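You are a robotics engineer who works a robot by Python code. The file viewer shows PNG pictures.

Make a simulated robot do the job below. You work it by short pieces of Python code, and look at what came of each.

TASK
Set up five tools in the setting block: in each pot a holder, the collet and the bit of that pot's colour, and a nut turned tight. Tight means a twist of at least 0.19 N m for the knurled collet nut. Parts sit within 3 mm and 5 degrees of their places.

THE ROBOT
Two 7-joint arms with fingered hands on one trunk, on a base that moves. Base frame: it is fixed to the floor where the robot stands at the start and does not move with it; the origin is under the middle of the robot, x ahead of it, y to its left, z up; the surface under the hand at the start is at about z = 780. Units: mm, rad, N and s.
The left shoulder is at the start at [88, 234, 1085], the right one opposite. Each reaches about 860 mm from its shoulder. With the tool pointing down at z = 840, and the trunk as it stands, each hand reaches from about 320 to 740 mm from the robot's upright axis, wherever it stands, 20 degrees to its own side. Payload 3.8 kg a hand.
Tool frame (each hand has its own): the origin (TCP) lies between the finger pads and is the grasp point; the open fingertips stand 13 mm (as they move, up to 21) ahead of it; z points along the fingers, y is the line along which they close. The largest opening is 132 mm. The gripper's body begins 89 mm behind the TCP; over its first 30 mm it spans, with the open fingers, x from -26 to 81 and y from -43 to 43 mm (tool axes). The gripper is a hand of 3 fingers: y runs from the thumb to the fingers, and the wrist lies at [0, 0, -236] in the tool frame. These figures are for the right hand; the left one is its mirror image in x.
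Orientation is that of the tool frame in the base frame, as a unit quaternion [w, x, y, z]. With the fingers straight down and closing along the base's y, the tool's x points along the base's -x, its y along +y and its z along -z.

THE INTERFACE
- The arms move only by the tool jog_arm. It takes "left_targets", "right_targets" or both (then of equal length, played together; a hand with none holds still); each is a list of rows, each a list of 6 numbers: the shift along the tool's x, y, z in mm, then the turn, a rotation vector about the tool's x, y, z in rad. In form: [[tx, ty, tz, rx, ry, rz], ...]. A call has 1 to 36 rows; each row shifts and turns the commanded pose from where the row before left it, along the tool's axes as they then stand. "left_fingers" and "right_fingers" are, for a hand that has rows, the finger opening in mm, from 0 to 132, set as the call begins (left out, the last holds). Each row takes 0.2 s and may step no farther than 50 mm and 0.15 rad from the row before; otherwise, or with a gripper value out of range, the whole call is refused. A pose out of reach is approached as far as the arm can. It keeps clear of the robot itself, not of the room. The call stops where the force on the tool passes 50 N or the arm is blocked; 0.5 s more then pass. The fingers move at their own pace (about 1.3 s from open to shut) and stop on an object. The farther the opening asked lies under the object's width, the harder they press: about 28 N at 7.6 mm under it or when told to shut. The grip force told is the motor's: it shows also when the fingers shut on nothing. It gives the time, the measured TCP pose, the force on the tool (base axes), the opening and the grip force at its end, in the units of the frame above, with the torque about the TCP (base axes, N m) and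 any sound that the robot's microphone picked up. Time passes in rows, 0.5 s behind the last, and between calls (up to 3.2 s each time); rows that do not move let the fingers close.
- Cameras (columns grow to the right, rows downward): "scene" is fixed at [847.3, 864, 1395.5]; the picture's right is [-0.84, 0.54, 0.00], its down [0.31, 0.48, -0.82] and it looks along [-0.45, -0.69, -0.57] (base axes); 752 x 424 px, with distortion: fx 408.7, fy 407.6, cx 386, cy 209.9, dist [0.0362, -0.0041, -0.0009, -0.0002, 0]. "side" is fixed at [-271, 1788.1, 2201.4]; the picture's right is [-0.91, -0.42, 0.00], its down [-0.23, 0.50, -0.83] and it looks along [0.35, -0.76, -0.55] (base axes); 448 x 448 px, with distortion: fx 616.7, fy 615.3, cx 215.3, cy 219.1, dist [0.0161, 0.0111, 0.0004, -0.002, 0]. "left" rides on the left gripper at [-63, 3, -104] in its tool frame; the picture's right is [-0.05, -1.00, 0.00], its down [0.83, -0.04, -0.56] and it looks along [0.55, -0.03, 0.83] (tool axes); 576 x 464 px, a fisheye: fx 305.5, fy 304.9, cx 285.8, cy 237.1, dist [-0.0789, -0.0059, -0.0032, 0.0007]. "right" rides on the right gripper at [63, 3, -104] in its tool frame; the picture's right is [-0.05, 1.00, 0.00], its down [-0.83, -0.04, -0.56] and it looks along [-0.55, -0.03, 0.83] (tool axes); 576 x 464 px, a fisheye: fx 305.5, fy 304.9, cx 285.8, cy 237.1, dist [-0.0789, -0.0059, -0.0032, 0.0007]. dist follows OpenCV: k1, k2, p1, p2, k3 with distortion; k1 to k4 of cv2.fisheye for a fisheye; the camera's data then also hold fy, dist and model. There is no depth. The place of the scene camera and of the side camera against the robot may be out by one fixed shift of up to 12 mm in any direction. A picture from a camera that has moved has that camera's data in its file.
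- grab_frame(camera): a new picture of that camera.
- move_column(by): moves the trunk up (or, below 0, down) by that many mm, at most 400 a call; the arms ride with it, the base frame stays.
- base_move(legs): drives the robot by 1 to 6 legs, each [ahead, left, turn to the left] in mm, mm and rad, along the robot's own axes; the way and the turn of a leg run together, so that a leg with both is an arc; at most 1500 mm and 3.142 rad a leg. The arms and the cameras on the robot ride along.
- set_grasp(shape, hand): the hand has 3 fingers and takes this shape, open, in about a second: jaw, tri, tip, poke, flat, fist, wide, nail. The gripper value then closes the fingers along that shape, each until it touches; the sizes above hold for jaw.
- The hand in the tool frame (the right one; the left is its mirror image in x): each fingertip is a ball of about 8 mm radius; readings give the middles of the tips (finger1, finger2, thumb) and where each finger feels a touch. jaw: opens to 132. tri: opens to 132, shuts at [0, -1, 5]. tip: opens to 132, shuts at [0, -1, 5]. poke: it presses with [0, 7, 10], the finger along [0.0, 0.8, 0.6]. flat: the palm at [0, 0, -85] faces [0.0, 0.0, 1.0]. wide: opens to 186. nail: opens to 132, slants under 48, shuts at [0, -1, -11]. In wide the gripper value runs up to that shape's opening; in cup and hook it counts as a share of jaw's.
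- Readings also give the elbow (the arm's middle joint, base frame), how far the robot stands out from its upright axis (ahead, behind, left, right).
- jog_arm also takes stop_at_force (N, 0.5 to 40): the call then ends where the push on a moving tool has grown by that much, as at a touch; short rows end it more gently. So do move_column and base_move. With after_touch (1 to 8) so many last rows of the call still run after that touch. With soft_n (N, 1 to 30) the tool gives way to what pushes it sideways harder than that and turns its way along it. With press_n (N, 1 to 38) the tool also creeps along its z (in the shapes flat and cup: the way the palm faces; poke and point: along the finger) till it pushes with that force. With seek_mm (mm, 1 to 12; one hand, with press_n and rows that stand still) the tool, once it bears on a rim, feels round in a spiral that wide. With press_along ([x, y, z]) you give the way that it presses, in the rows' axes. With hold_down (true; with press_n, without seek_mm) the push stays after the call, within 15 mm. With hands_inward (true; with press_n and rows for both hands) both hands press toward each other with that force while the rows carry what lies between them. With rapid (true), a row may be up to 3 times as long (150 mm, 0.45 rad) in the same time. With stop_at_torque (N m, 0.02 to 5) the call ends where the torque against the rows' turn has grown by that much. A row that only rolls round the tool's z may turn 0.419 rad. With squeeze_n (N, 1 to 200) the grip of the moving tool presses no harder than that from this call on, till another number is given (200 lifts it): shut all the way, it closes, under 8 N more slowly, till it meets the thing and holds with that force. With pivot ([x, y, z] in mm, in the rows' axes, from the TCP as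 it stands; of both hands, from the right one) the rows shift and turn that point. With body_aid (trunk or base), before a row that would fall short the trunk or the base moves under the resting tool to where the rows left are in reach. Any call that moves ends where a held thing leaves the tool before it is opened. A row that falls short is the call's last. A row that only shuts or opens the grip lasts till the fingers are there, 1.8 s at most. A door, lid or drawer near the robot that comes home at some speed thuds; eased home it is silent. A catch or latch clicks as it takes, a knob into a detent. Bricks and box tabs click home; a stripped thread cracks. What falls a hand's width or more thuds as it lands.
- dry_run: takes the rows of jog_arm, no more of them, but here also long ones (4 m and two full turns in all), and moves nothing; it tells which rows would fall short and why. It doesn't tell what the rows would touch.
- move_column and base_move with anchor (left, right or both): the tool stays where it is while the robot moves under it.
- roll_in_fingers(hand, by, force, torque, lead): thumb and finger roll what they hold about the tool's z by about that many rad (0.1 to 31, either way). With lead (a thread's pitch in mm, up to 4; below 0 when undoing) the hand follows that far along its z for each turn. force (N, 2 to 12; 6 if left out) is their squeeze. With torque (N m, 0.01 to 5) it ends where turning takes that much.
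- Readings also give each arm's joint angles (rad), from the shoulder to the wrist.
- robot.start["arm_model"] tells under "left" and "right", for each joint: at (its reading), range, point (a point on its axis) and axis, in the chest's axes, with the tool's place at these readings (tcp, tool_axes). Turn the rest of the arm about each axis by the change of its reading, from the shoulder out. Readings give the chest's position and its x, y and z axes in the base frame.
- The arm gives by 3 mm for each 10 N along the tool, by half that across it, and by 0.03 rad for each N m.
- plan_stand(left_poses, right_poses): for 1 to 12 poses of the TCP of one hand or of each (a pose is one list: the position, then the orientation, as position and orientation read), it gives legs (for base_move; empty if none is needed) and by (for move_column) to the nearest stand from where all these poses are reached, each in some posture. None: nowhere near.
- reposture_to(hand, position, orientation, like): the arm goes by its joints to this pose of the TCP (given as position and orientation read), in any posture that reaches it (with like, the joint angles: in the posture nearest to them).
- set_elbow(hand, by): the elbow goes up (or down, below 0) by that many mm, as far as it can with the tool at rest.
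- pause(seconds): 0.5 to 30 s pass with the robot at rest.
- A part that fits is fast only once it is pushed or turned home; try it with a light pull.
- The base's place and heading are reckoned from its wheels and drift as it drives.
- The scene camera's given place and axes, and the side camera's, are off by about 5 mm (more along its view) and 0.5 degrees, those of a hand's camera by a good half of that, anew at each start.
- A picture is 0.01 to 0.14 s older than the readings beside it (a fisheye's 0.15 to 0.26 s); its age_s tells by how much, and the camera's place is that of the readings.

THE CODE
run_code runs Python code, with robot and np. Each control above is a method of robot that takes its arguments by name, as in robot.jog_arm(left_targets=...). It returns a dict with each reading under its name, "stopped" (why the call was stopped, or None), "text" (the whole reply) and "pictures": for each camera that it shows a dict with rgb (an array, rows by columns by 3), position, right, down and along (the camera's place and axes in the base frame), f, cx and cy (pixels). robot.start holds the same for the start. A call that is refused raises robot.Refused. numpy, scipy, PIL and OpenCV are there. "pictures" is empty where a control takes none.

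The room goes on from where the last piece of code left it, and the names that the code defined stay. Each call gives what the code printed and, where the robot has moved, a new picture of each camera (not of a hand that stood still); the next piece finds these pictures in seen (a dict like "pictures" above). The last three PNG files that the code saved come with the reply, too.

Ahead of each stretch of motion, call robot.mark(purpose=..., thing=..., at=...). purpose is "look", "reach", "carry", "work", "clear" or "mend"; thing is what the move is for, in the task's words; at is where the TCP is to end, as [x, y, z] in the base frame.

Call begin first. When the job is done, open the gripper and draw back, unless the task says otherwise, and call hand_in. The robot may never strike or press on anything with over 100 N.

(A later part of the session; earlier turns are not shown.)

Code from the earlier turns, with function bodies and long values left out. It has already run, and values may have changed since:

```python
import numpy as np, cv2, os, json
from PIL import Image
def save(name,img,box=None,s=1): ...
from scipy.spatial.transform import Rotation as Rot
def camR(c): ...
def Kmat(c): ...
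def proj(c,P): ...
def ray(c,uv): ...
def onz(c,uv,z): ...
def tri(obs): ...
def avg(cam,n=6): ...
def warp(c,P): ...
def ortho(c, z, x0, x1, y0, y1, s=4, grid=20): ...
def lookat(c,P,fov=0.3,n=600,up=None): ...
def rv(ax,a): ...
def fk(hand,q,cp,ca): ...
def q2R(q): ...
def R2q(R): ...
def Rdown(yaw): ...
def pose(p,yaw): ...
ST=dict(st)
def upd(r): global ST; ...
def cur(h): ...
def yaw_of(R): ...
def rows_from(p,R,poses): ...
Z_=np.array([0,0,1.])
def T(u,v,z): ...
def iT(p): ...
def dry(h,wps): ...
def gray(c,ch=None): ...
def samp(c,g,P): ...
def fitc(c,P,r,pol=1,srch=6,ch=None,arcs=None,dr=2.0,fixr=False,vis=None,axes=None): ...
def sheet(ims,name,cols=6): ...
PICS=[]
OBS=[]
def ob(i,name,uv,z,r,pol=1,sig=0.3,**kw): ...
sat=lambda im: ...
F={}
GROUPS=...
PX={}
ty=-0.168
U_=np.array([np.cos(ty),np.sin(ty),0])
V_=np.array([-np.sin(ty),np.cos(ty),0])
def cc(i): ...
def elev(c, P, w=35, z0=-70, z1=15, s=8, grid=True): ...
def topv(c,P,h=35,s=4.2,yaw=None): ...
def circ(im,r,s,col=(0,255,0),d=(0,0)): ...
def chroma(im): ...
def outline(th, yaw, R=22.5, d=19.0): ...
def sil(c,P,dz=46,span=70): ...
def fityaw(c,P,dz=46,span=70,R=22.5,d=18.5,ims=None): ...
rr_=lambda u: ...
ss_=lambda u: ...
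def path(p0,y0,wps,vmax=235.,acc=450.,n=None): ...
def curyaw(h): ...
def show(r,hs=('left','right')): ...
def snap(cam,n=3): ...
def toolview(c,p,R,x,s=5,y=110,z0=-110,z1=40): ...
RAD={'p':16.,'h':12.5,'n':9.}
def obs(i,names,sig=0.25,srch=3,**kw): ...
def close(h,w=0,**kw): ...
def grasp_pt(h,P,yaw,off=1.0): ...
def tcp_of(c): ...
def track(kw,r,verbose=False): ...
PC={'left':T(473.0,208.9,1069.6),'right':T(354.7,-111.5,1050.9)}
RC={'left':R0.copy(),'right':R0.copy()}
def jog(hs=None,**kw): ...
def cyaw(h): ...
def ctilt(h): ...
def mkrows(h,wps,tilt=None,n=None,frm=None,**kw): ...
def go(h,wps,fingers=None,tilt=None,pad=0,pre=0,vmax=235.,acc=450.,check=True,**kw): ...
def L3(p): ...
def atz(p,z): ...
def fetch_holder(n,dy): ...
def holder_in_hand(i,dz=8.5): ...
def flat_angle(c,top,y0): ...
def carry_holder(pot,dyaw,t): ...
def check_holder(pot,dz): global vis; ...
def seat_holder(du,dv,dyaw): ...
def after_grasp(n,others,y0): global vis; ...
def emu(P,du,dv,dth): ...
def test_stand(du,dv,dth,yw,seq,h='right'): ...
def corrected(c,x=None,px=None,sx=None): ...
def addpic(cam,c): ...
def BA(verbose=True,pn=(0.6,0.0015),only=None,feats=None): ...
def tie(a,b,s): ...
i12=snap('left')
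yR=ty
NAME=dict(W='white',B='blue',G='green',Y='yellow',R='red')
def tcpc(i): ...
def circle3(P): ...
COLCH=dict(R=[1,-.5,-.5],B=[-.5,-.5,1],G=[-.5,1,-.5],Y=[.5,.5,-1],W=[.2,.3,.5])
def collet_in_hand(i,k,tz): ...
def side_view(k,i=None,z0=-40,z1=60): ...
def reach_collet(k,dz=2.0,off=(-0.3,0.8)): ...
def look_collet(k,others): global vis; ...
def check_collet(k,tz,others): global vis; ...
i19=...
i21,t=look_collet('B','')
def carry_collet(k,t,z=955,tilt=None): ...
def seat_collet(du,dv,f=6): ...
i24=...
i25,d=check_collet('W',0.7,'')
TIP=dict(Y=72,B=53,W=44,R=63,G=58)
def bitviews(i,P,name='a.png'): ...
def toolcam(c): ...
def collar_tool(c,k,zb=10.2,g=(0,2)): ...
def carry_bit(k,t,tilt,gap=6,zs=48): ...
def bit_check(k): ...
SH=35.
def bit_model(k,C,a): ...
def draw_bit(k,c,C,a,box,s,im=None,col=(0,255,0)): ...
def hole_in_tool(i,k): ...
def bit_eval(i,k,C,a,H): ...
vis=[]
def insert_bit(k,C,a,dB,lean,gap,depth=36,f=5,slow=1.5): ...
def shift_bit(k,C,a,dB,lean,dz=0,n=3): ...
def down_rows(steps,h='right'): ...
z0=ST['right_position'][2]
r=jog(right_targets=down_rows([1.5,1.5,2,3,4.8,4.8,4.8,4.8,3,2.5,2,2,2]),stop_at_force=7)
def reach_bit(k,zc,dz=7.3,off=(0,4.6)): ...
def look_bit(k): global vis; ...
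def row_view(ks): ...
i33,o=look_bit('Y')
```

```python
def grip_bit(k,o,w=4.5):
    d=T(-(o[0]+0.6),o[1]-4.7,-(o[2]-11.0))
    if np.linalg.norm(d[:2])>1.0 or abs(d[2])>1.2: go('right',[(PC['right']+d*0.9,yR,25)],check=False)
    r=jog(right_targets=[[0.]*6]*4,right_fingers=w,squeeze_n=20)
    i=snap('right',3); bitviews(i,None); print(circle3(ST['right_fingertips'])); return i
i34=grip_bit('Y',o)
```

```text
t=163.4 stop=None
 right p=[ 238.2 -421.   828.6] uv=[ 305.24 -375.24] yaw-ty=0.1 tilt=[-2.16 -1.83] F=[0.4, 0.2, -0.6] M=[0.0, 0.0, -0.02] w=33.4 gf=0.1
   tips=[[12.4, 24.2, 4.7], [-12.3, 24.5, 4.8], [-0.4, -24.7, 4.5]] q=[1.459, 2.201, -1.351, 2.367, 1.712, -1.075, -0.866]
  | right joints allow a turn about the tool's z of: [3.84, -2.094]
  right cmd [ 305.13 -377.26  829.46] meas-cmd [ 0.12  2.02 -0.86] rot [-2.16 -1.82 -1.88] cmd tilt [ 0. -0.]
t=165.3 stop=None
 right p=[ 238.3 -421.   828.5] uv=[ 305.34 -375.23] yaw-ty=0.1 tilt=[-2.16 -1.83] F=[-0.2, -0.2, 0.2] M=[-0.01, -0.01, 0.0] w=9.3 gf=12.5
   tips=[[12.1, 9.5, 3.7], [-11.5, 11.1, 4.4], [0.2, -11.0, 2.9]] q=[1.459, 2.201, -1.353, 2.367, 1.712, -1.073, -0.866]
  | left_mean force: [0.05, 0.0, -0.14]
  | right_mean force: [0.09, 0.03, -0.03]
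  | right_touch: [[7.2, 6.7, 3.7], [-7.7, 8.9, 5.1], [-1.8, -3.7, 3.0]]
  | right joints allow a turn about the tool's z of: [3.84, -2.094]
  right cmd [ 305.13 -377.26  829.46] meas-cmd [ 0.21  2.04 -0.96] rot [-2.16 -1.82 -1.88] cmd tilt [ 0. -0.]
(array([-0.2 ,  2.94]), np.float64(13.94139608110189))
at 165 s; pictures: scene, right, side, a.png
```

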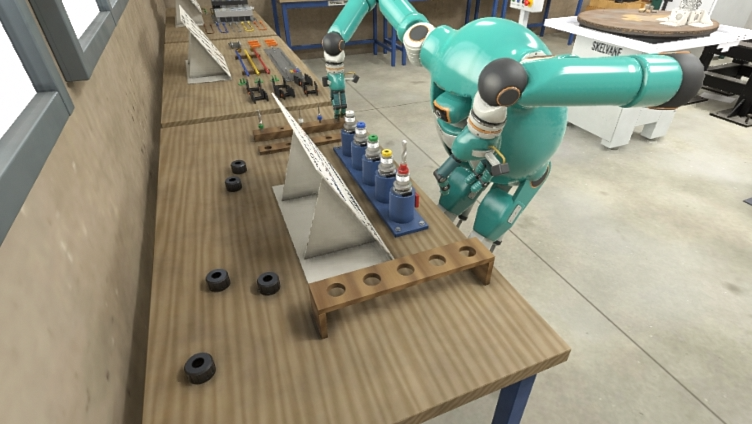

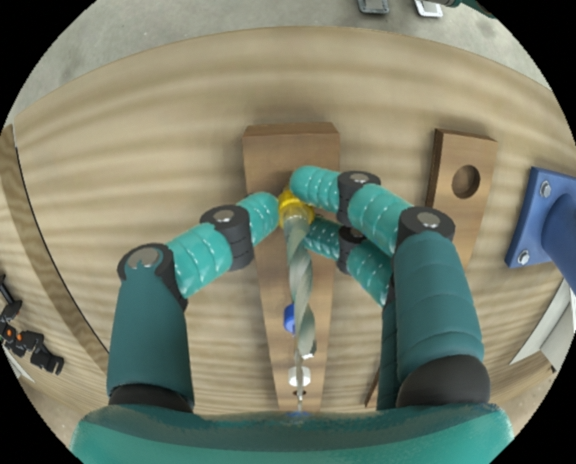

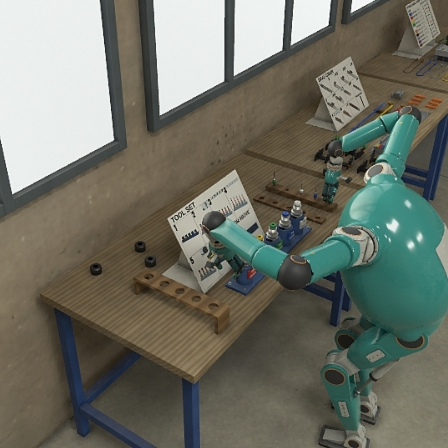

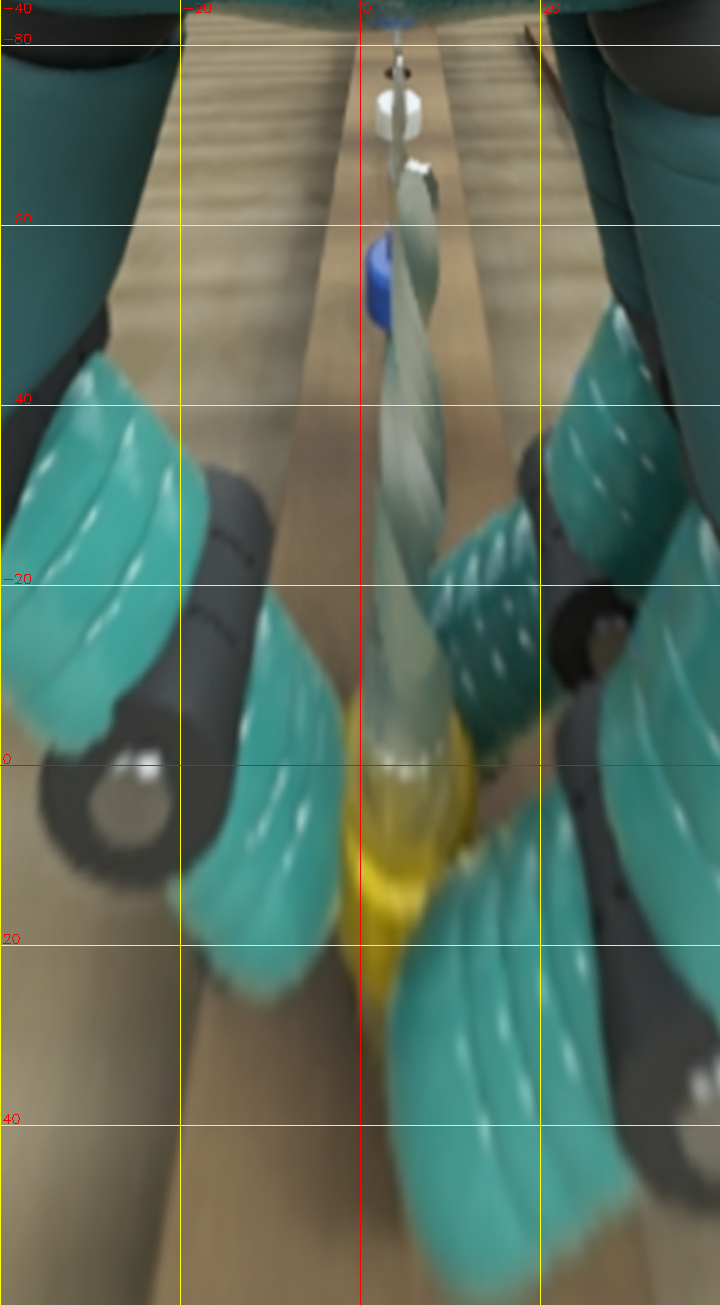

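```python
def carry_bit(k,t,tilt,gap=4.5,zs=45.5,bias=(0,-1.3)):
    p=PC['right']; Rt=Rdown(yR)@Rot.from_rotvec(tilt).as_matrix(); tgt=atz(F['k'+k]-Rt@np.array(t)+T(*bias,0),F['k'+k][2]+zs+gap)
    robot.mark(purpose='carry',thing='%s bit into the %s collet'%(NAME[k],NAME[k]),at=L3(atz(tgt,940)))
    u0=iT(p)[0]; u1=iT(tgt)[0]; zc=tgt[2]+32
    wps=[(p+[0,0,30],yR,45,4),(atz(p,900),yR,130,25),(T(u1+(u0-u1)*0.25,-235,zc-5),yR,None,50),(atz(tgt,zc),yR,None,14),(tgt+[0,0,10],yR,50,2),(tgt,yR,18)]
    pl=path(p,yR,wps); poses=[]
    for pp,yy in pl:
        w=np.clip((pp[2]-p[2]-35)/110,0,1); poses.append((pp,Rdown(yy)@Rot.from_rotvec(np.array(tilt)*w).as_matrix()))
    rows=rows_from(PC['right'],RC['right'],poses)+[[0.]*6]*1
    t_=robot.dry_run(right_targets=rows)['text']; assert t_.startswith('every'),t_
    return jog(right_targets=rows)
def bit_check(k,C=None,a=None):
    global vis
    i=snap('right',4); p,R=tcpc(i); print('TCP by camera',iT(p)); vis=[]
    cL_=corrected(dict(avg('left',5),cam='left'),None,PX.get(i12))
    A=toolview(cc(i),p,R,0,s=7,y=25,z0=-80,z1=90); B=elev(cL_,F['k'+k],w=30,z0=-30,z1=89,s=10)
    n=min(len(A),len(B)); Image.fromarray(np.hstack([A[:n],B[:n]])).save('a.png')
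    save('c.png',PICS[i]['rgb'],(250,130,330,230),11)
    H=hole_in_tool(i,k)
    if C is not None:
        Image.fromarray(draw_bit(k,toolcam(PICS[i]),C,a,(250,135,345,365),6)).save('b.png'); bit_eval(i,k,C,a,H[0])
    return i,H,cL_
carry_bit('Y',(0.3,5.2,6),[-0.025,0,0]); i35,H,cL_=bit_check('Y',(0.3,5.2,6),(0,-0.025))
```

```text
t=167.5 stop=stopped in row 9 (right hand): the held thing left the tool; the commanded pose is now the measured one
 right p=[ 262.7 -345.8  956.9] uv=[ 316.82 -297.01] yaw-ty=-0.0 tilt=[-23.93   2.02] F=[-0.3, 0.0, 0.2] M=[0.0, -0.01, 0.0] w=2.8 gf=13.7
   tips=[[11.6, 3.9, 3.5], [-11.8, 4.5, 3.1], [-0.2, -3.4, 1.3]] q=[1.627, 2.063, -0.906, 2.34, 2.032, -1.515, -0.637]
  | right joints allow a turn about the tool's z of: [3.665, -2.269]
  | heard: thud
  | stopped in row 9 (right hand): the held thing left the tool; the commanded pose is now the measured one
  right cmd [ 318.42 -299.22  960.23] meas-cmd [-1.6   2.22 -3.33] rot [0.31 2.01 0.3 ] cmd tilt [-24.24   0.  ]
TCP by camera [ 320.32 -293.04  956.78]
hole-map [ 3.37 -0.79  0.  ] cap-map [ 2.81 -8.92  0.  ]
end - hole [ -19.4  -441.13  -17.77] world lean (u,v per down) mrad [-2.5  -2.82]
at 168 s; pictures: scene, right, side, a.png, c.png, b.png
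```

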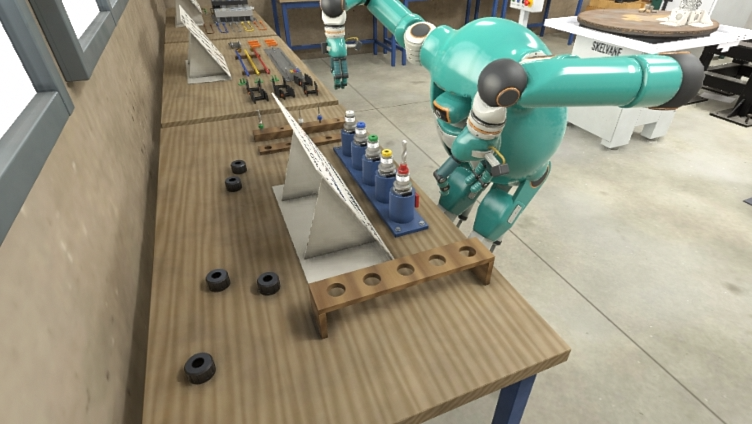

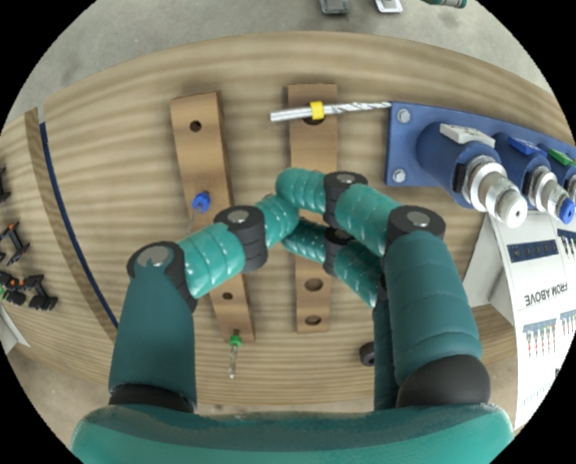

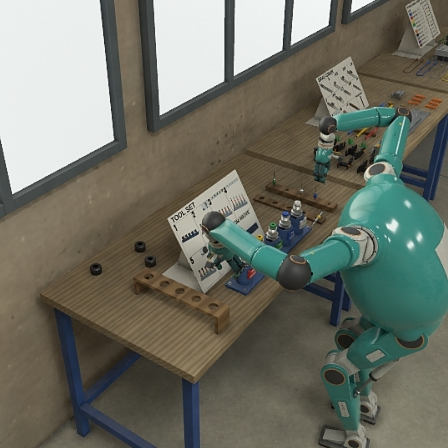

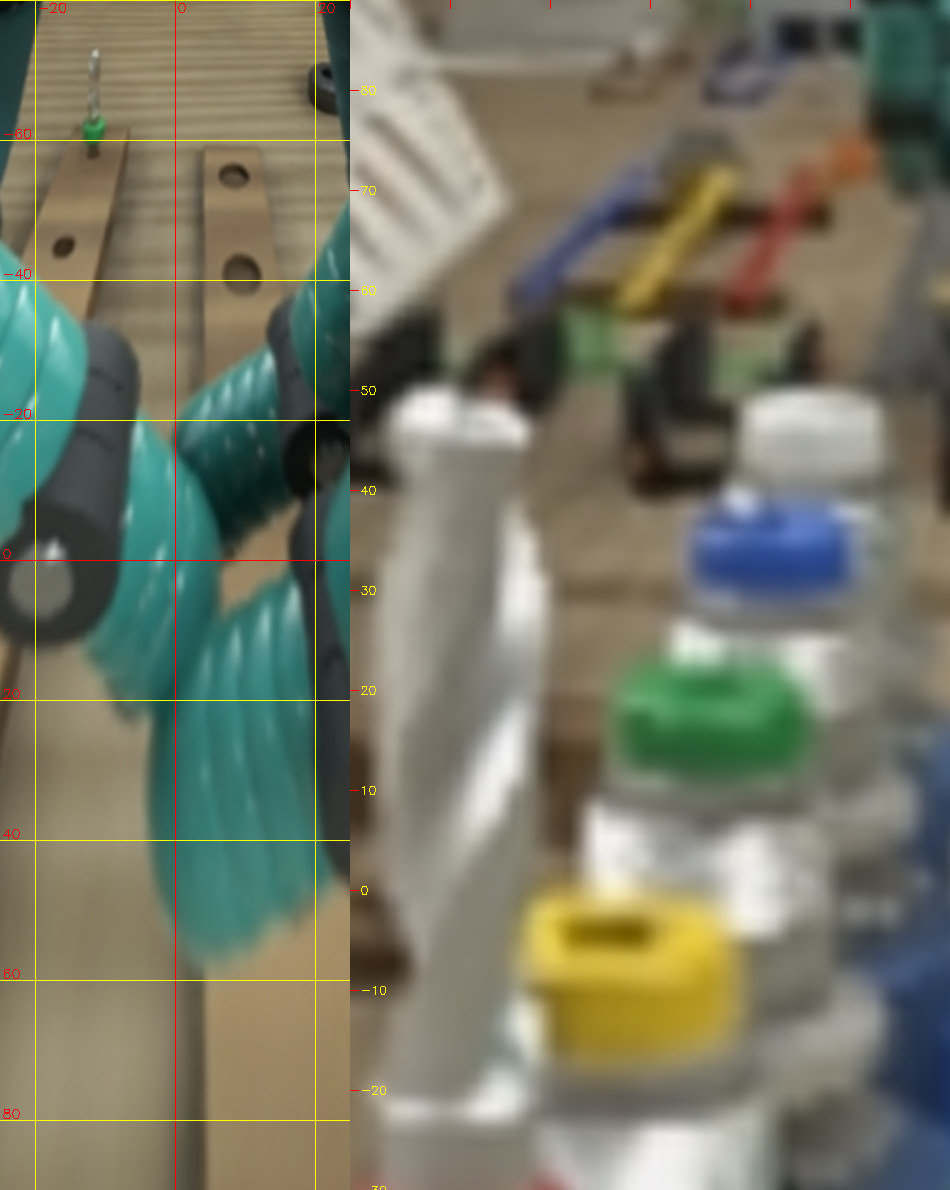

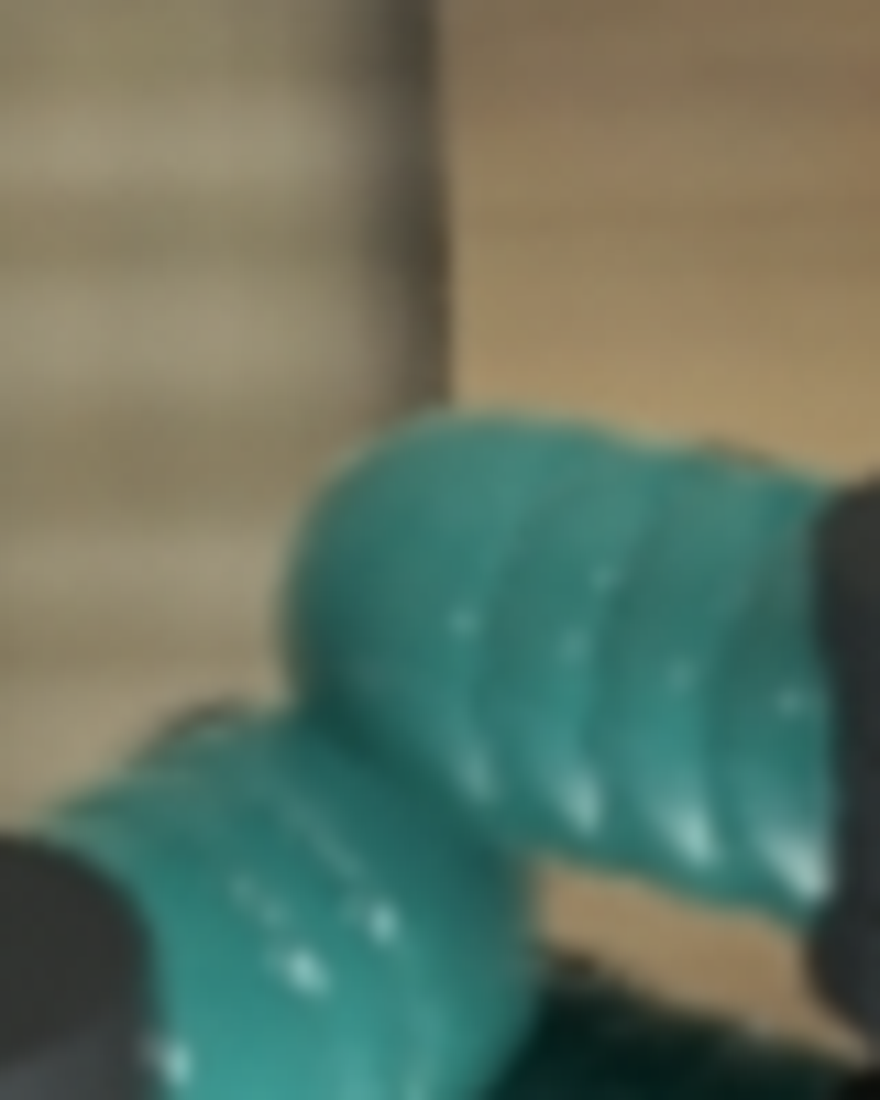

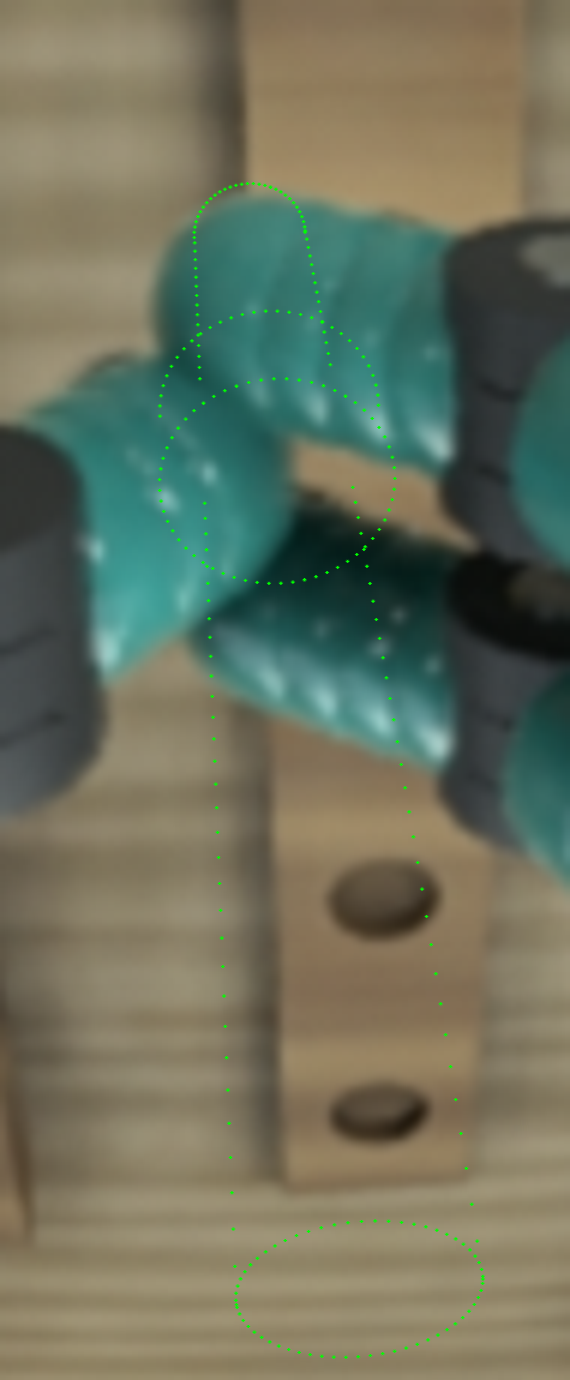

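```python
PC['right']=cur('right')[0].copy(); RC['right']=Rdown(yR)@rv([1,0,0],-0.024)
iS3=addpic('scene',avg('scene',8)); iD3=addpic('side',avg('side',8))
save('a.png',PICS[i35]['rgb'],(250,70,420,150),8.5)
Image.fromarray(np.hstack([lookat(cc(iS3),T(300,-250,800),0.14,700,up=[0,0,1]),lookat(cc(iD3),T(300,-250,800),0.07,700,up=[0,0,1])])).save('b.png')
vis=[]
for k in range(5): F['r%d'%k]=T(305.6+68*k,-265.8,790)
RAD['r']=11.
obs(i35,['r3','r4'],sig=0.4,srch=7); obs(i25,['r0','r1'],sig=0.4); obs(i24,['r2','r4'],sig=0.3); obs(i21,['r1','r2'],sig=0.3); obs(i19,['r1','r4'],sig=0.4); obs(i34,['r0'],sig=0.4); 
sheet(vis,'c.png')
```

```text
right r3 [2.38 3.31 0.  ] 11.32 0.14
right r4 [1.91 3.38 0.  ] 11.18 0.16
right r0 [-0.25 -2.01  0.  ] 11.37 0.13
right r1 [ 0.22 -1.84  0.  ] 11.4 0.15
right r2 [ 0.44 -0.1   0.  ] 11.41 0.15
right r4 [-0.14  0.06  0.  ] 11.34 0.14
right r1 [-0.25 -0.34  0.  ] 11.3 0.14
right r2 [-1.04 -0.32  0.  ] 11.22 0.16
right r1 [-0.5  -0.07  0.  ] 11.53 0.15
right r4 [0.38 0.07 0.  ] 11.32 0.15
right r0 [0.23 0.42 0.  ] 11.44 0.13
at 168 s; pictures: a.png, b.png, c.png
```

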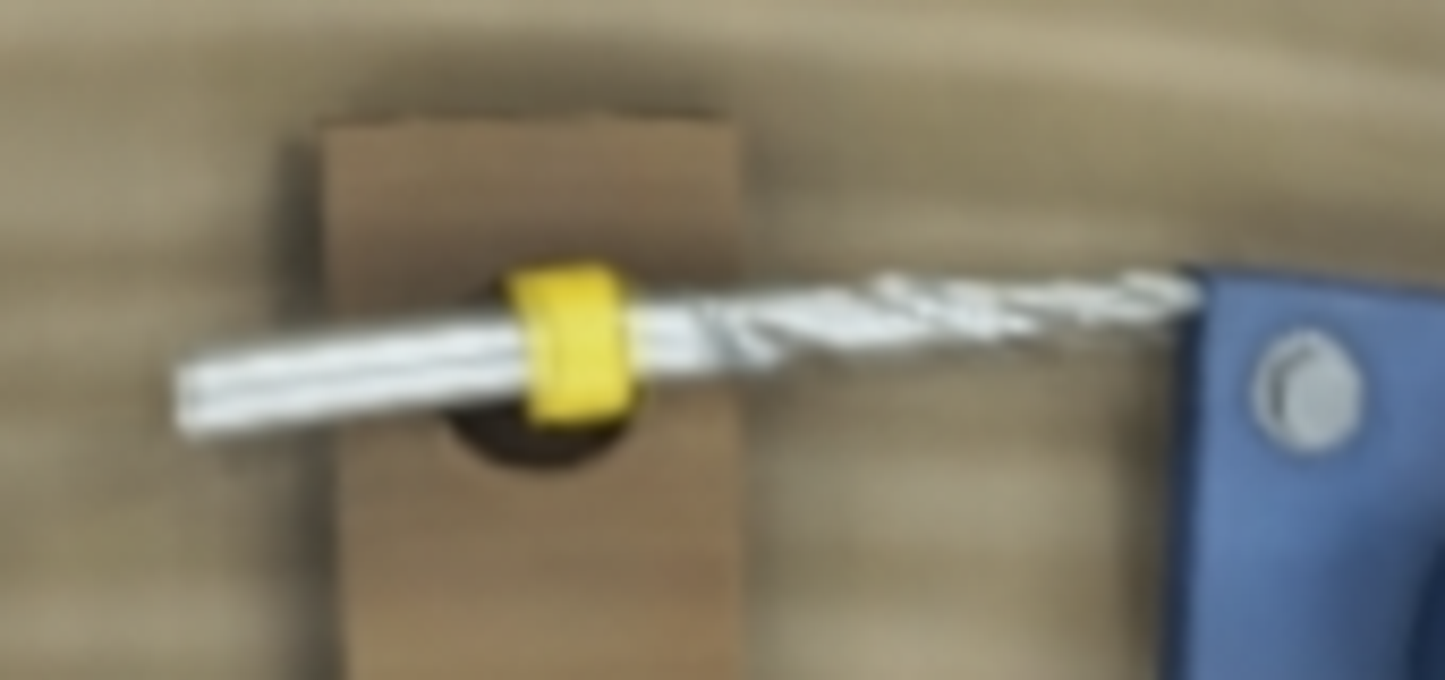

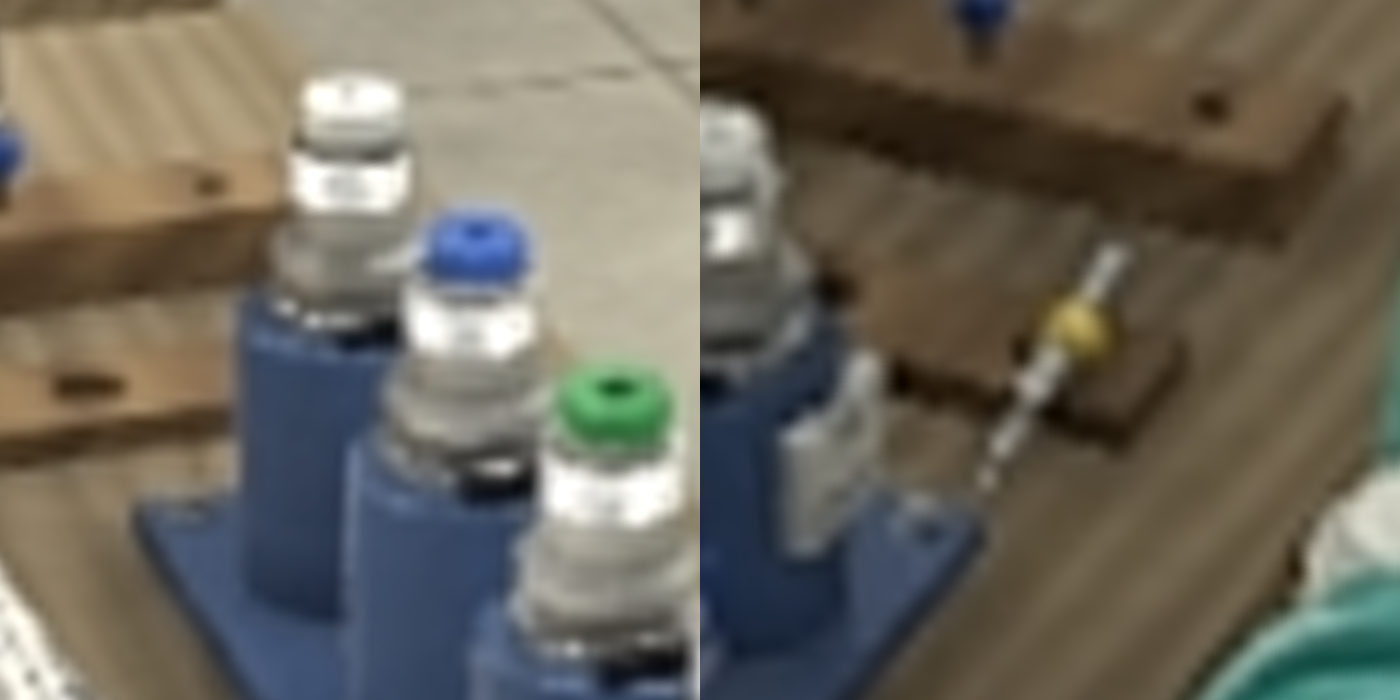

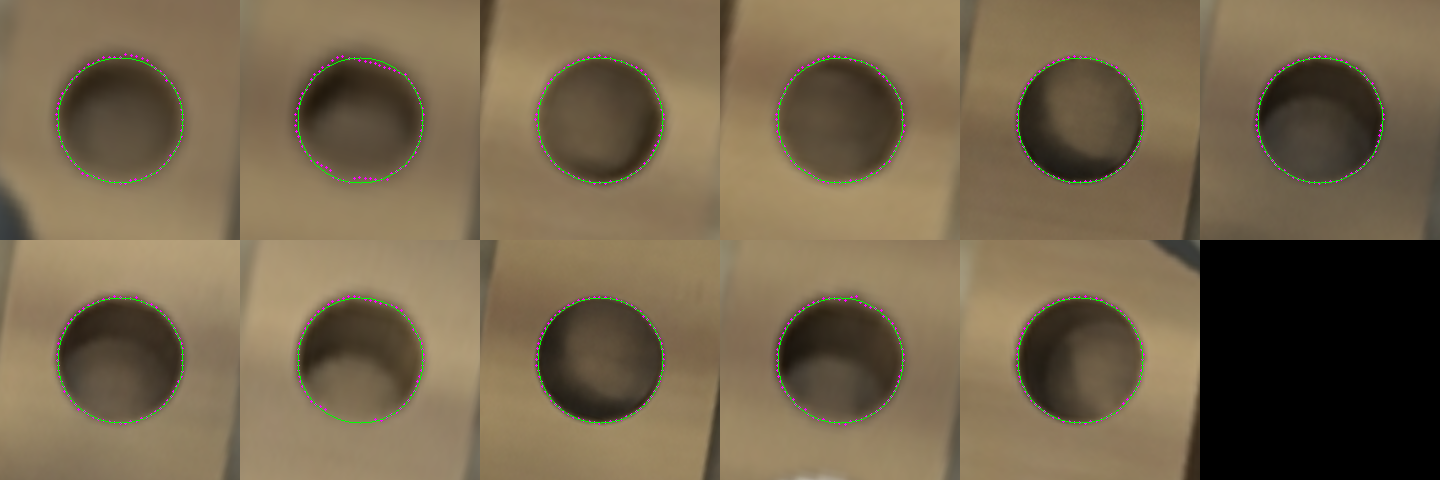

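```python
GROUPS.append((['r0','r1','r2','r3','r4'],0.05,0.1))
vis=[]; obs(i35,['n2'],sig=0.8,srch=6); OBS[:]=[o for o in OBS if not(o[0]==i35 and o[1]=='n2')]
F['kW']=atz(F['tW'],F['tW'][2]+14.6)
BA(only=[i35,i25,i34],feats='rt',pn=(0.9,0.0018))
c=cc(i35); a_=lambda u:np.array(u)/8.5+[250,70]-0.44
def lookray(c,P,fov,n,uv):
    o=np.array(c['position']); a=np.array(P,float)-o; a/=np.linalg.norm(a); r=np.cross(a,Z_); r/=np.linalg.norm(r); d=np.cross(a,r)
    t=(np.array(uv)/(n-1)*2-1)*np.tan(fov/2); return proj(c,o+100*(a+t[0]*r+t[1]*d))
for n,u1,u2 in [('end',(180,402),(418,245)),('collar',(575,343),(380,330)),('tip',(1200,293),(285,487))]:
    P,e=tri([(c,a_(u1)),(cc(iD3),lookray(cc(iD3),T(300,-250,800),0.07,700,u2))]); print(n,iT(P),e,'| on z=795.5',iT(onz(c,a_(u1),795.5)))
print('rack corner',iT(onz(c,a_((742,122)),F['r0'][2])),'plate corner',iT(onz(c,a_((1207,270)),791)))
print(iT(tcpc(i35)[0]),iT(cur('right')[0]))
```

```text
right n2 [ 1.65 -0.47  0.  ] 5.14 0.57
46 right r3(-0.3,-0.3) r4(-0.2,0.1) [-0.82 -1.53 -0.6  -1.65  1.42 -1.76]
36 right r0(0.1,0.1) r1(0.1,-0.1) [ 0.24  0.83 -0.49  1.19 -0.16  0.27]
45 right r0(-0.0,-0.0) [-0.05 -0.12 -0.11 -0.11  0.07 -0.02]
left [ 2.49 -0.35  2.45 -3.87 -1.38  8.52] [0.92 1.22 1.46 2.15 1.49 1.4 ]
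right [ 0.32  2.13 -2.89 -0.31  2.83 -4.77] [1.11 1.32 1.56 1.73 1.72 1.46]
{0: array([-1.88,  0.57,  1.9 ])}
r0[ 305.41 -265.86  790.49]±[1.2 1.1 1.8]
 r1[ 373.47 -265.76  790.49]±[1.2 1.1 1.8]
 r2[ 441.53 -265.66  790.48]±[1.2 1.1 1.8]
 r3[ 509.58 -265.56  790.49]±[1.2 1.1 1.8]
 r4[ 577.62 -265.47  790.49]±[1.3 1.2 1.8]
 tB[336.1  -35.83 913.56]±[1.2 1.1 1.7]
 tG[335.87  59.25 913.47]±[1.2 1.  1.7]
 tR[335.45 249.13 913.53]±[1.2 1.  1.7]
 tW[ 336.2  -130.74  913.52]±[1.2 1.1 1.7]
 tY[335.76 154.12 913.55]±[1.2 1.  1.7]

end [ 305.48 -303.34  799.78] [array([-0.6, -1.5]), array([-0.3, -0.1])] | on z=795.5 [ 307.7  -303.08  795.5 ]
collar [ 299.75 -262.98  799.02] [array([-0.9, -2.6]), array([-0.6, -0.2])] | on z=795.5 [ 302.75 -261.83  795.5 ]
tip [ 293.68 -192.63  794.62] [array([-0.3, -1.1]), array([-0.2, -0.1])] | on z=795.5 [ 294.59 -192.59  795.5 ]
rack corner [ 278.21 -242.87  790.49] plate corner [ 292.38 -190.12  791.  ]
[ 319.65 -294.99  956.12] [ 316.82 -297.01  956.9 ]
at 168 s; pictures: none, as the robot has not moved
```

```python
col=T(302.7,-262,795.5); dB_=T(-0.116,0.993,0); dB_/=np.linalg.norm(dB_)
yP=np.arctan2(-dB_[1],-dB_[0]); print(np.degrees(yP-ty))
gP=col+41*dB_-1.2*Rdown(yP)[:,1]; gP[2]=799.5
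def Rlevel(phi,pitch=0.):
    z=np.cos(phi)*U_+np.sin(phi)*V_; R=np.array([Z_,np.cross(z,Z_),z]).T; return R@rv([0,1,0],pitch)
def slerp(Ra,Rb,s): return Ra@Rot.from_rotvec(Rot.from_matrix(Ra.T@Rb).as_rotvec()*s).as_matrix()
for phi in (20,35,50,65,80):
    Rl=Rlevel(np.radians(phi)); Rp=Rdown(yP)
    poses=[(atz(gP,860),Rp),(gP,Rp),(atz(gP,900),Rp),(T(340,-170,1010),slerp(Rp,Rl,0.3)),(T(360,-30,1040),slerp(Rp,Rl,0.7)),(atz(F['kY'],1045),Rl),(atz(F['kY'],1013),Rl),(atz(F['kY'],972),Rl)]
    t=robot.dry_run(right_targets=rows_from(PC['right'],RC['right'],poses))['text']; print(phi,t.split('\n')[0][:300])
```

```text
-83.33703637252897
20 right hand would fall short: row 5, 6, 7, 8 (row 5: joint 4 at its end (1 is at the shoulder); short by 94.0 mm and 0.524 rad; the last pose is in reach with the trunk moved by -50.0 mm; with body_aid the robot looks for a place from which the rows are in reach)
35 right hand would fall short: row 5, 6, 7, 8 (row 5: joint 4 at its end (1 is at the shoulder); short by 65.0 mm and 0.332 rad; the last pose is in reach with the trunk moved by -50.0 mm; with body_aid the robot looks for a place from which the rows are in reach)
50 right hand would fall short: row 5, 6, 7, 8 (row 5: joint 4 at its end (1 is at the shoulder); short by 9.0 mm and 0.052 rad; another posture of the arm reaches the last pose; with body_aid the robot looks for a place from which the rows are in reach)
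65 right hand would fall short: row 6, 7, 8 (row 6: joint 2, 5 at its end (1 is at the shoulder); short by 41.0 mm and 0.105 rad; another posture of the arm reaches the last pose; with body_aid the robot looks for a place from which the rows are in reach)
80 every row is in reach
at 168 s; pictures: scene, side
```

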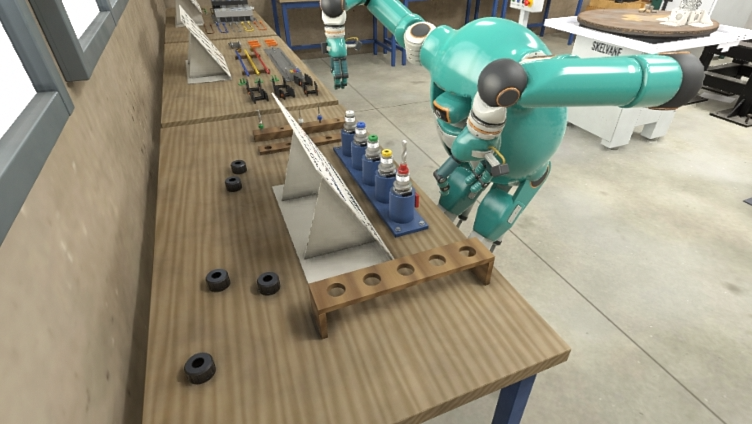

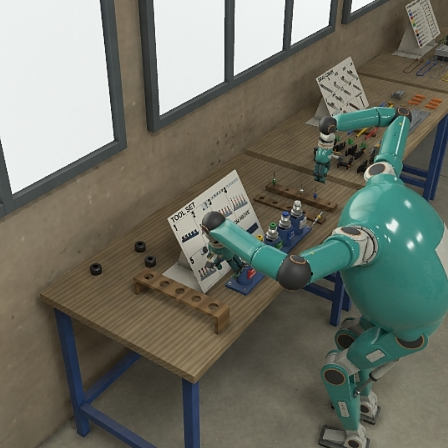

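```python
robot.mark(purpose='mend',thing='pick up the fallen yellow bit',at=L3(gP))
PC['right']=0.5*(cur('right')[0]+tcpc(i35)[0])-T(0.3,1.0,-1.0)
go('right',[(atz(gP,865),yP,None,25),(atz(gP,822),yP,60)],fingers=24,pad=1)
i36=snap('right',4); print(iT(tcp_of(PICS[i36])[0]))
save('a.png',PICS[i36]['rgb'],(170,20,420,400),3.6)
```

```text
t=171.4 stop=None
 right p=[ 254.6 -269.4  819.5] uv=[ 296.06 -223.04] yaw-ty=-83.3 tilt=[2.9  2.76] F=[0.6, -0.1, 0.7] M=[-0.03, 0.05, 0.0] w=23.5 gf=0.0
   tips=[[12.6, 19.9, 4.8], [-12.3, 19.9, 4.7], [0.2, -20.9, 3.8]] q=[0.887, 1.468, -0.367, 2.51, 1.525, -1.669, 1.279]
  | right joints allow a turn about the tool's z of: [1.745, -4.189]
  right cmd [ 296.75 -221.42  822.  ] meas-cmd [-0.69 -1.62 -2.5 ] rot [ 2.9   2.75 -0.8 ] cmd tilt [-0.  0.]
[ 296.04 -221.39  820.68]
at 171 s; pictures: scene, right, side, a.png
```

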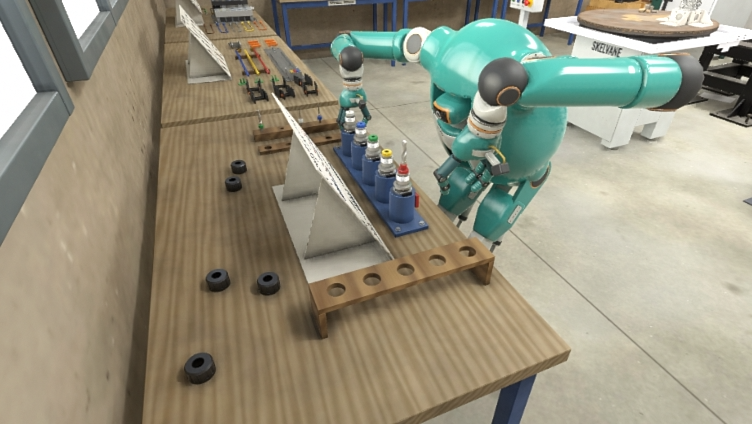

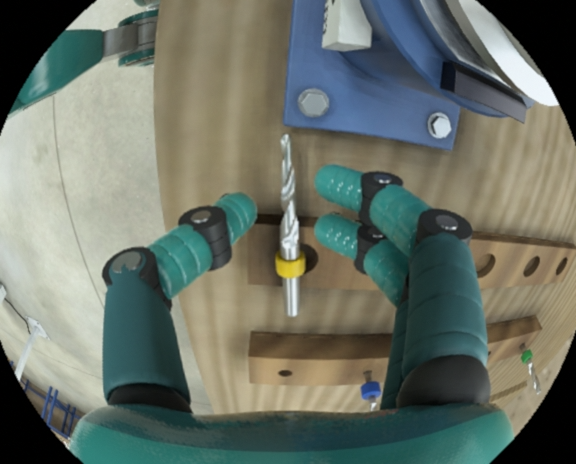

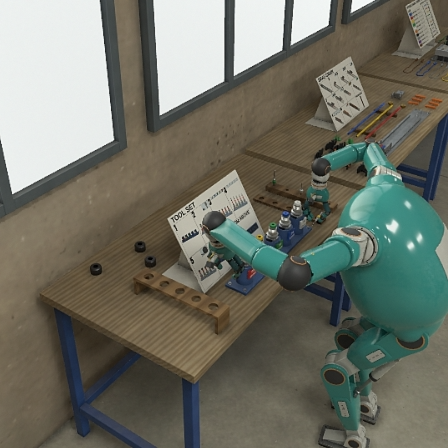

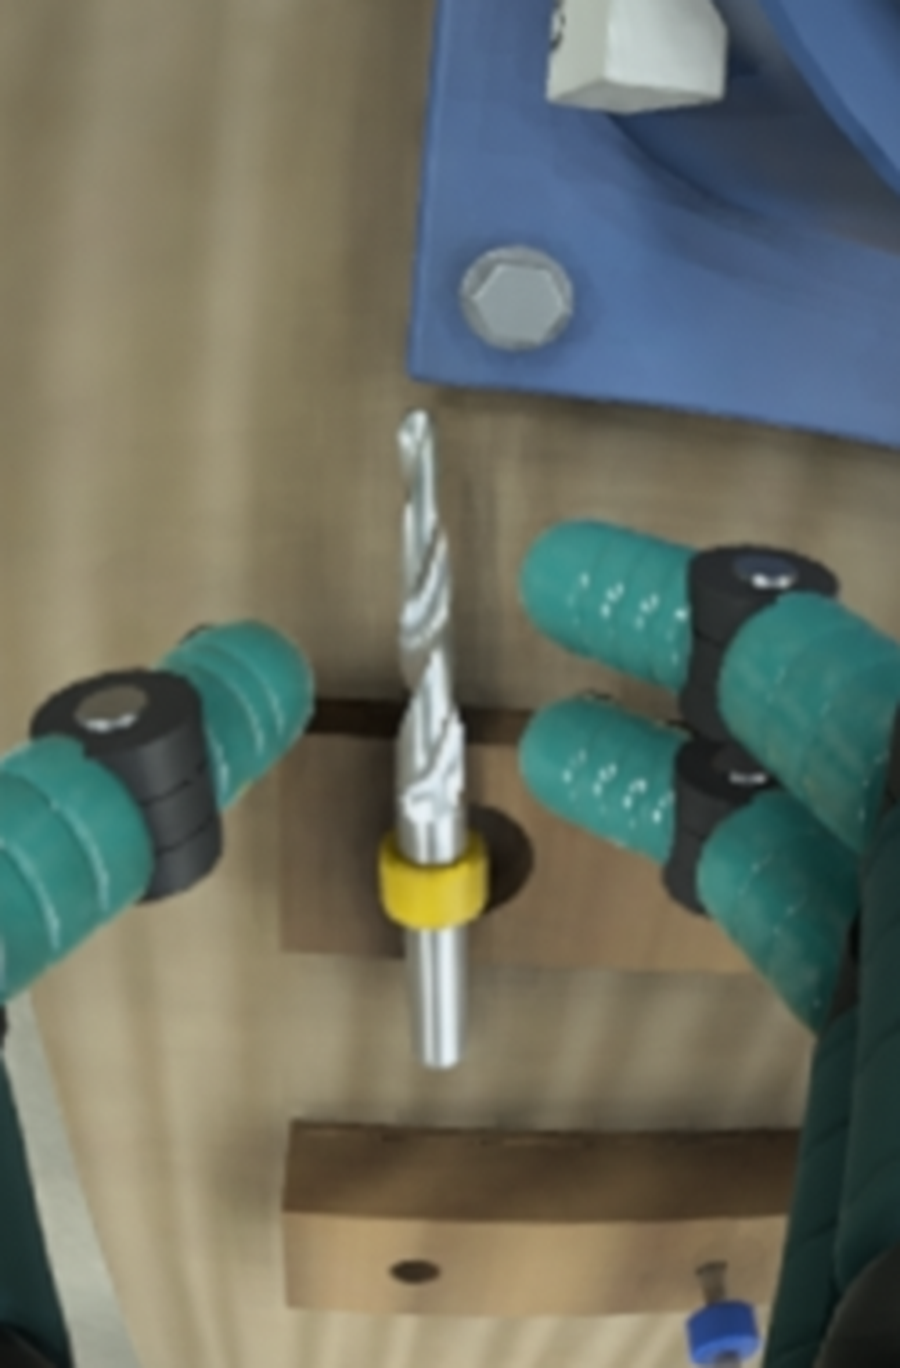

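```python
vis=[]; obs(i36,['r2','r3','r4'],sig=0.4)
# bolts of the block tie both pictures together
F['o1']=onz(cc(i36),np.array([517,302])/3.6+[170,20]-.36,796)
OBS+= [(i36,'o1',np.array([517,302])/3.6+[170,20]-.36,0.5),(i35,'o1',a_((1317,397)),0.5)]
b_=lambda u:np.array(u)/3.6+[170,20]-.36
for n,u1,u2 in [('yE',(178,402),(439,1062)),('yT',(1203,293),(417,410)),('yC',(575,343),(434,880))]:
    F[n]=onz(cc(i36),b_(u2),796); OBS+=[(i35,n,a_(u1),0.6),(i36,n,b_(u2),0.6)]
BA(only=[i35,i36],feats='yro',pn=(0.9,0.0018))
p,R=tcpc(i36); print(iT(p))
for n in('yE','yC','yT'): print(n,R.T@(F[n]-p))
c=cc(i36); e=onz(c,b_((500,742)),790.5); print('rack edge in tool',R.T@(e-p),R.T@(onz(c,b_((320,733)),790.5)-p))
t=np.arange(60,-100,-1/6.); y=np.arange(-30,30,1/6.); X,Y=np.meshgrid(t,y,indexing='ij')
im=warp(toolcam(PICS[i36]),np.stack([X,Y,np.full_like(X,p[2]-796)],-1)).copy()
for xx in range(-100,60,20): k=int((60-xx)*6); cv2.line(im,(0,k),(20,k),(255,0,0),1); cv2.putText(im,str(xx),(22,k+4),0,0.45,(255,255,0),1)
cv2.line(im,(180,0),(180,len(im)),(255,0,0),1); Image.fromarray(im).save('a.png')
```

```text
right r2 [2.42 0.44 0.  ] 11.25 0.27
right r3 [2.47 0.38 0.  ] 11.23 0.29
right r4 [2.82 0.43 0.  ] 11.07 0.44
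46 right r3(-0.3,-0.2) r4(-0.2,0.2) o1(0.0,-0.2) yE(0.0,-0.4) yT(-0.0,0.2) yC(-0.0,0.1) [-1.21 -1.44 -0.31 -1.61  1.36 -1.75]
49 right r2(-0.3,-0.0) r3(0.1,-0.0) r4(0.1,0.0) o1(0.1,0.0) yE(0.2,0.1) yT(-0.1,-0.0) yC(-0.1,-0.0) [-0.3  -0.26 -0.66  0.2   0.51 -0.13]
left [ 2.82 -0.4   2.39 -3.71 -1.31  8.34] [0.83 1.21 1.44 2.14 1.49 1.38]
right [ 0.48  2.72 -2.39 -0.43  2.64 -5.06] [0.73 1.12 1.45 1.72 1.6  1.4 ]
{0: array([-1.58,  0.55,  1.83])}
o1[ 305.68 -178.21  797.03]±[0.8 0.7 2.3]
 r0[ 306.33 -265.76  790.56]±[0.8 0.8 1.8]
 r1[ 374.36 -265.64  790.56]±[0.7 0.7 1.8]
 r2[ 442.38 -265.54  790.55]±[0.7 0.7 1.8]
 r3[ 510.38 -265.43  790.56]±[0.8 0.8 1.8]
 r4[ 578.36 -265.34  790.55]±[0.9 0.8 1.8]
 yC[ 302.47 -262.3   800.37]±[0.9 0.9 2. ]
 yE[ 306.89 -303.    800.51]±[0.9 1.  2. ]
 yT[ 294.86 -192.94  797.66]±[0.8 0.8 2.3]

[ 295.72 -221.68  820.01]
yE [-82.03   1.49  19.69]
yC [-41.09   1.96  19.73]
yT [28.69  2.7  22.27]
rack edge in tool [-23.52  12.45  29.5 ] [-20.84 -13.78  29.64]
at 171 s; pictures: a.png
```

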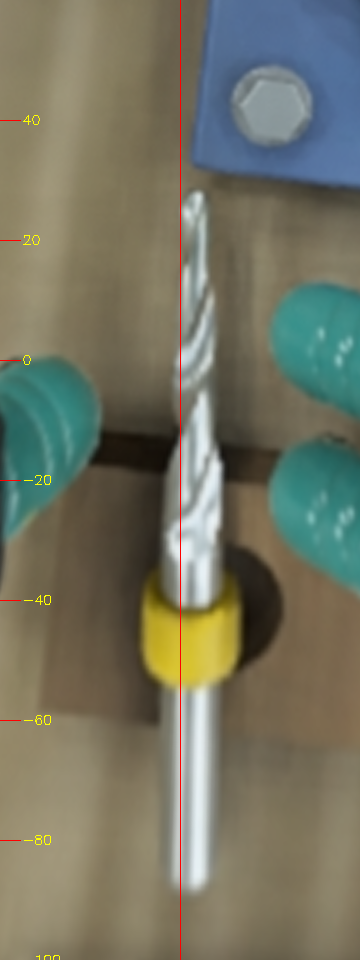

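```python
Rp=RC['right']
go('right',[(PC['right']+Rp@np.array([-1.0,0.7,18.0]),yP,25)],stop_at_force=6,check=False)
i37=snap('right',3)
def plane_view(i,z,name,s=7):
    t=np.arange(50,-95,-1/s); y=np.arange(-30,30,1/s); X,Y=np.meshgrid(t,y,indexing='ij')
    im=warp(toolcam(PICS[i]),np.stack([X,Y,np.full_like(X,z)],-1)).copy()
    for xx in range(-90,50,10): k=int((50-xx)*s); cv2.line(im,(0,k),(14,k),(255,0,0),1); cv2.putText(im,str(xx),(16,k+4),0,0.45,(255,255,0),1)
    for yy in range(-20,30,10): k=int((yy+30)*s); cv2.line(im,(k,0),(k,14),(255,0,0),1)
    im[::6,30*s]=(255,0,0)
    if name: Image.fromarray(im).save(name)
    return im
plane_view(i37,3.5,'a.png'); print(iT(tcp_of(PICS[i37])[0]))
```

```text
t=172.7 stop=None
 right p=[ 256.6 -269.4  801.2] uv=[ 298.03 -222.7 ] yaw-ty=-83.3 tilt=[2.9  2.76] F=[-0.3, -0.3, -0.3] M=[0.06, -0.01, 0.0] w=23.5 gf=0.0
   tips=[[12.6, 19.9, 4.8], [-12.3, 19.9, 4.7], [0.2, -20.9, 3.8]] q=[0.853, 1.449, -0.403, 2.498, 1.459, -1.648, 1.265]
  | right joints allow a turn about the tool's z of: [1.745, -4.189]
  right cmd [ 297.56 -222.33  804.  ] meas-cmd [ 0.47 -0.37 -2.8 ] rot [ 2.9   2.75 -0.8 ] cmd tilt [-0.  0.]
[ 297.85 -220.42  801.86]
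at 173 s; pictures: scene, right, side, a.png
```

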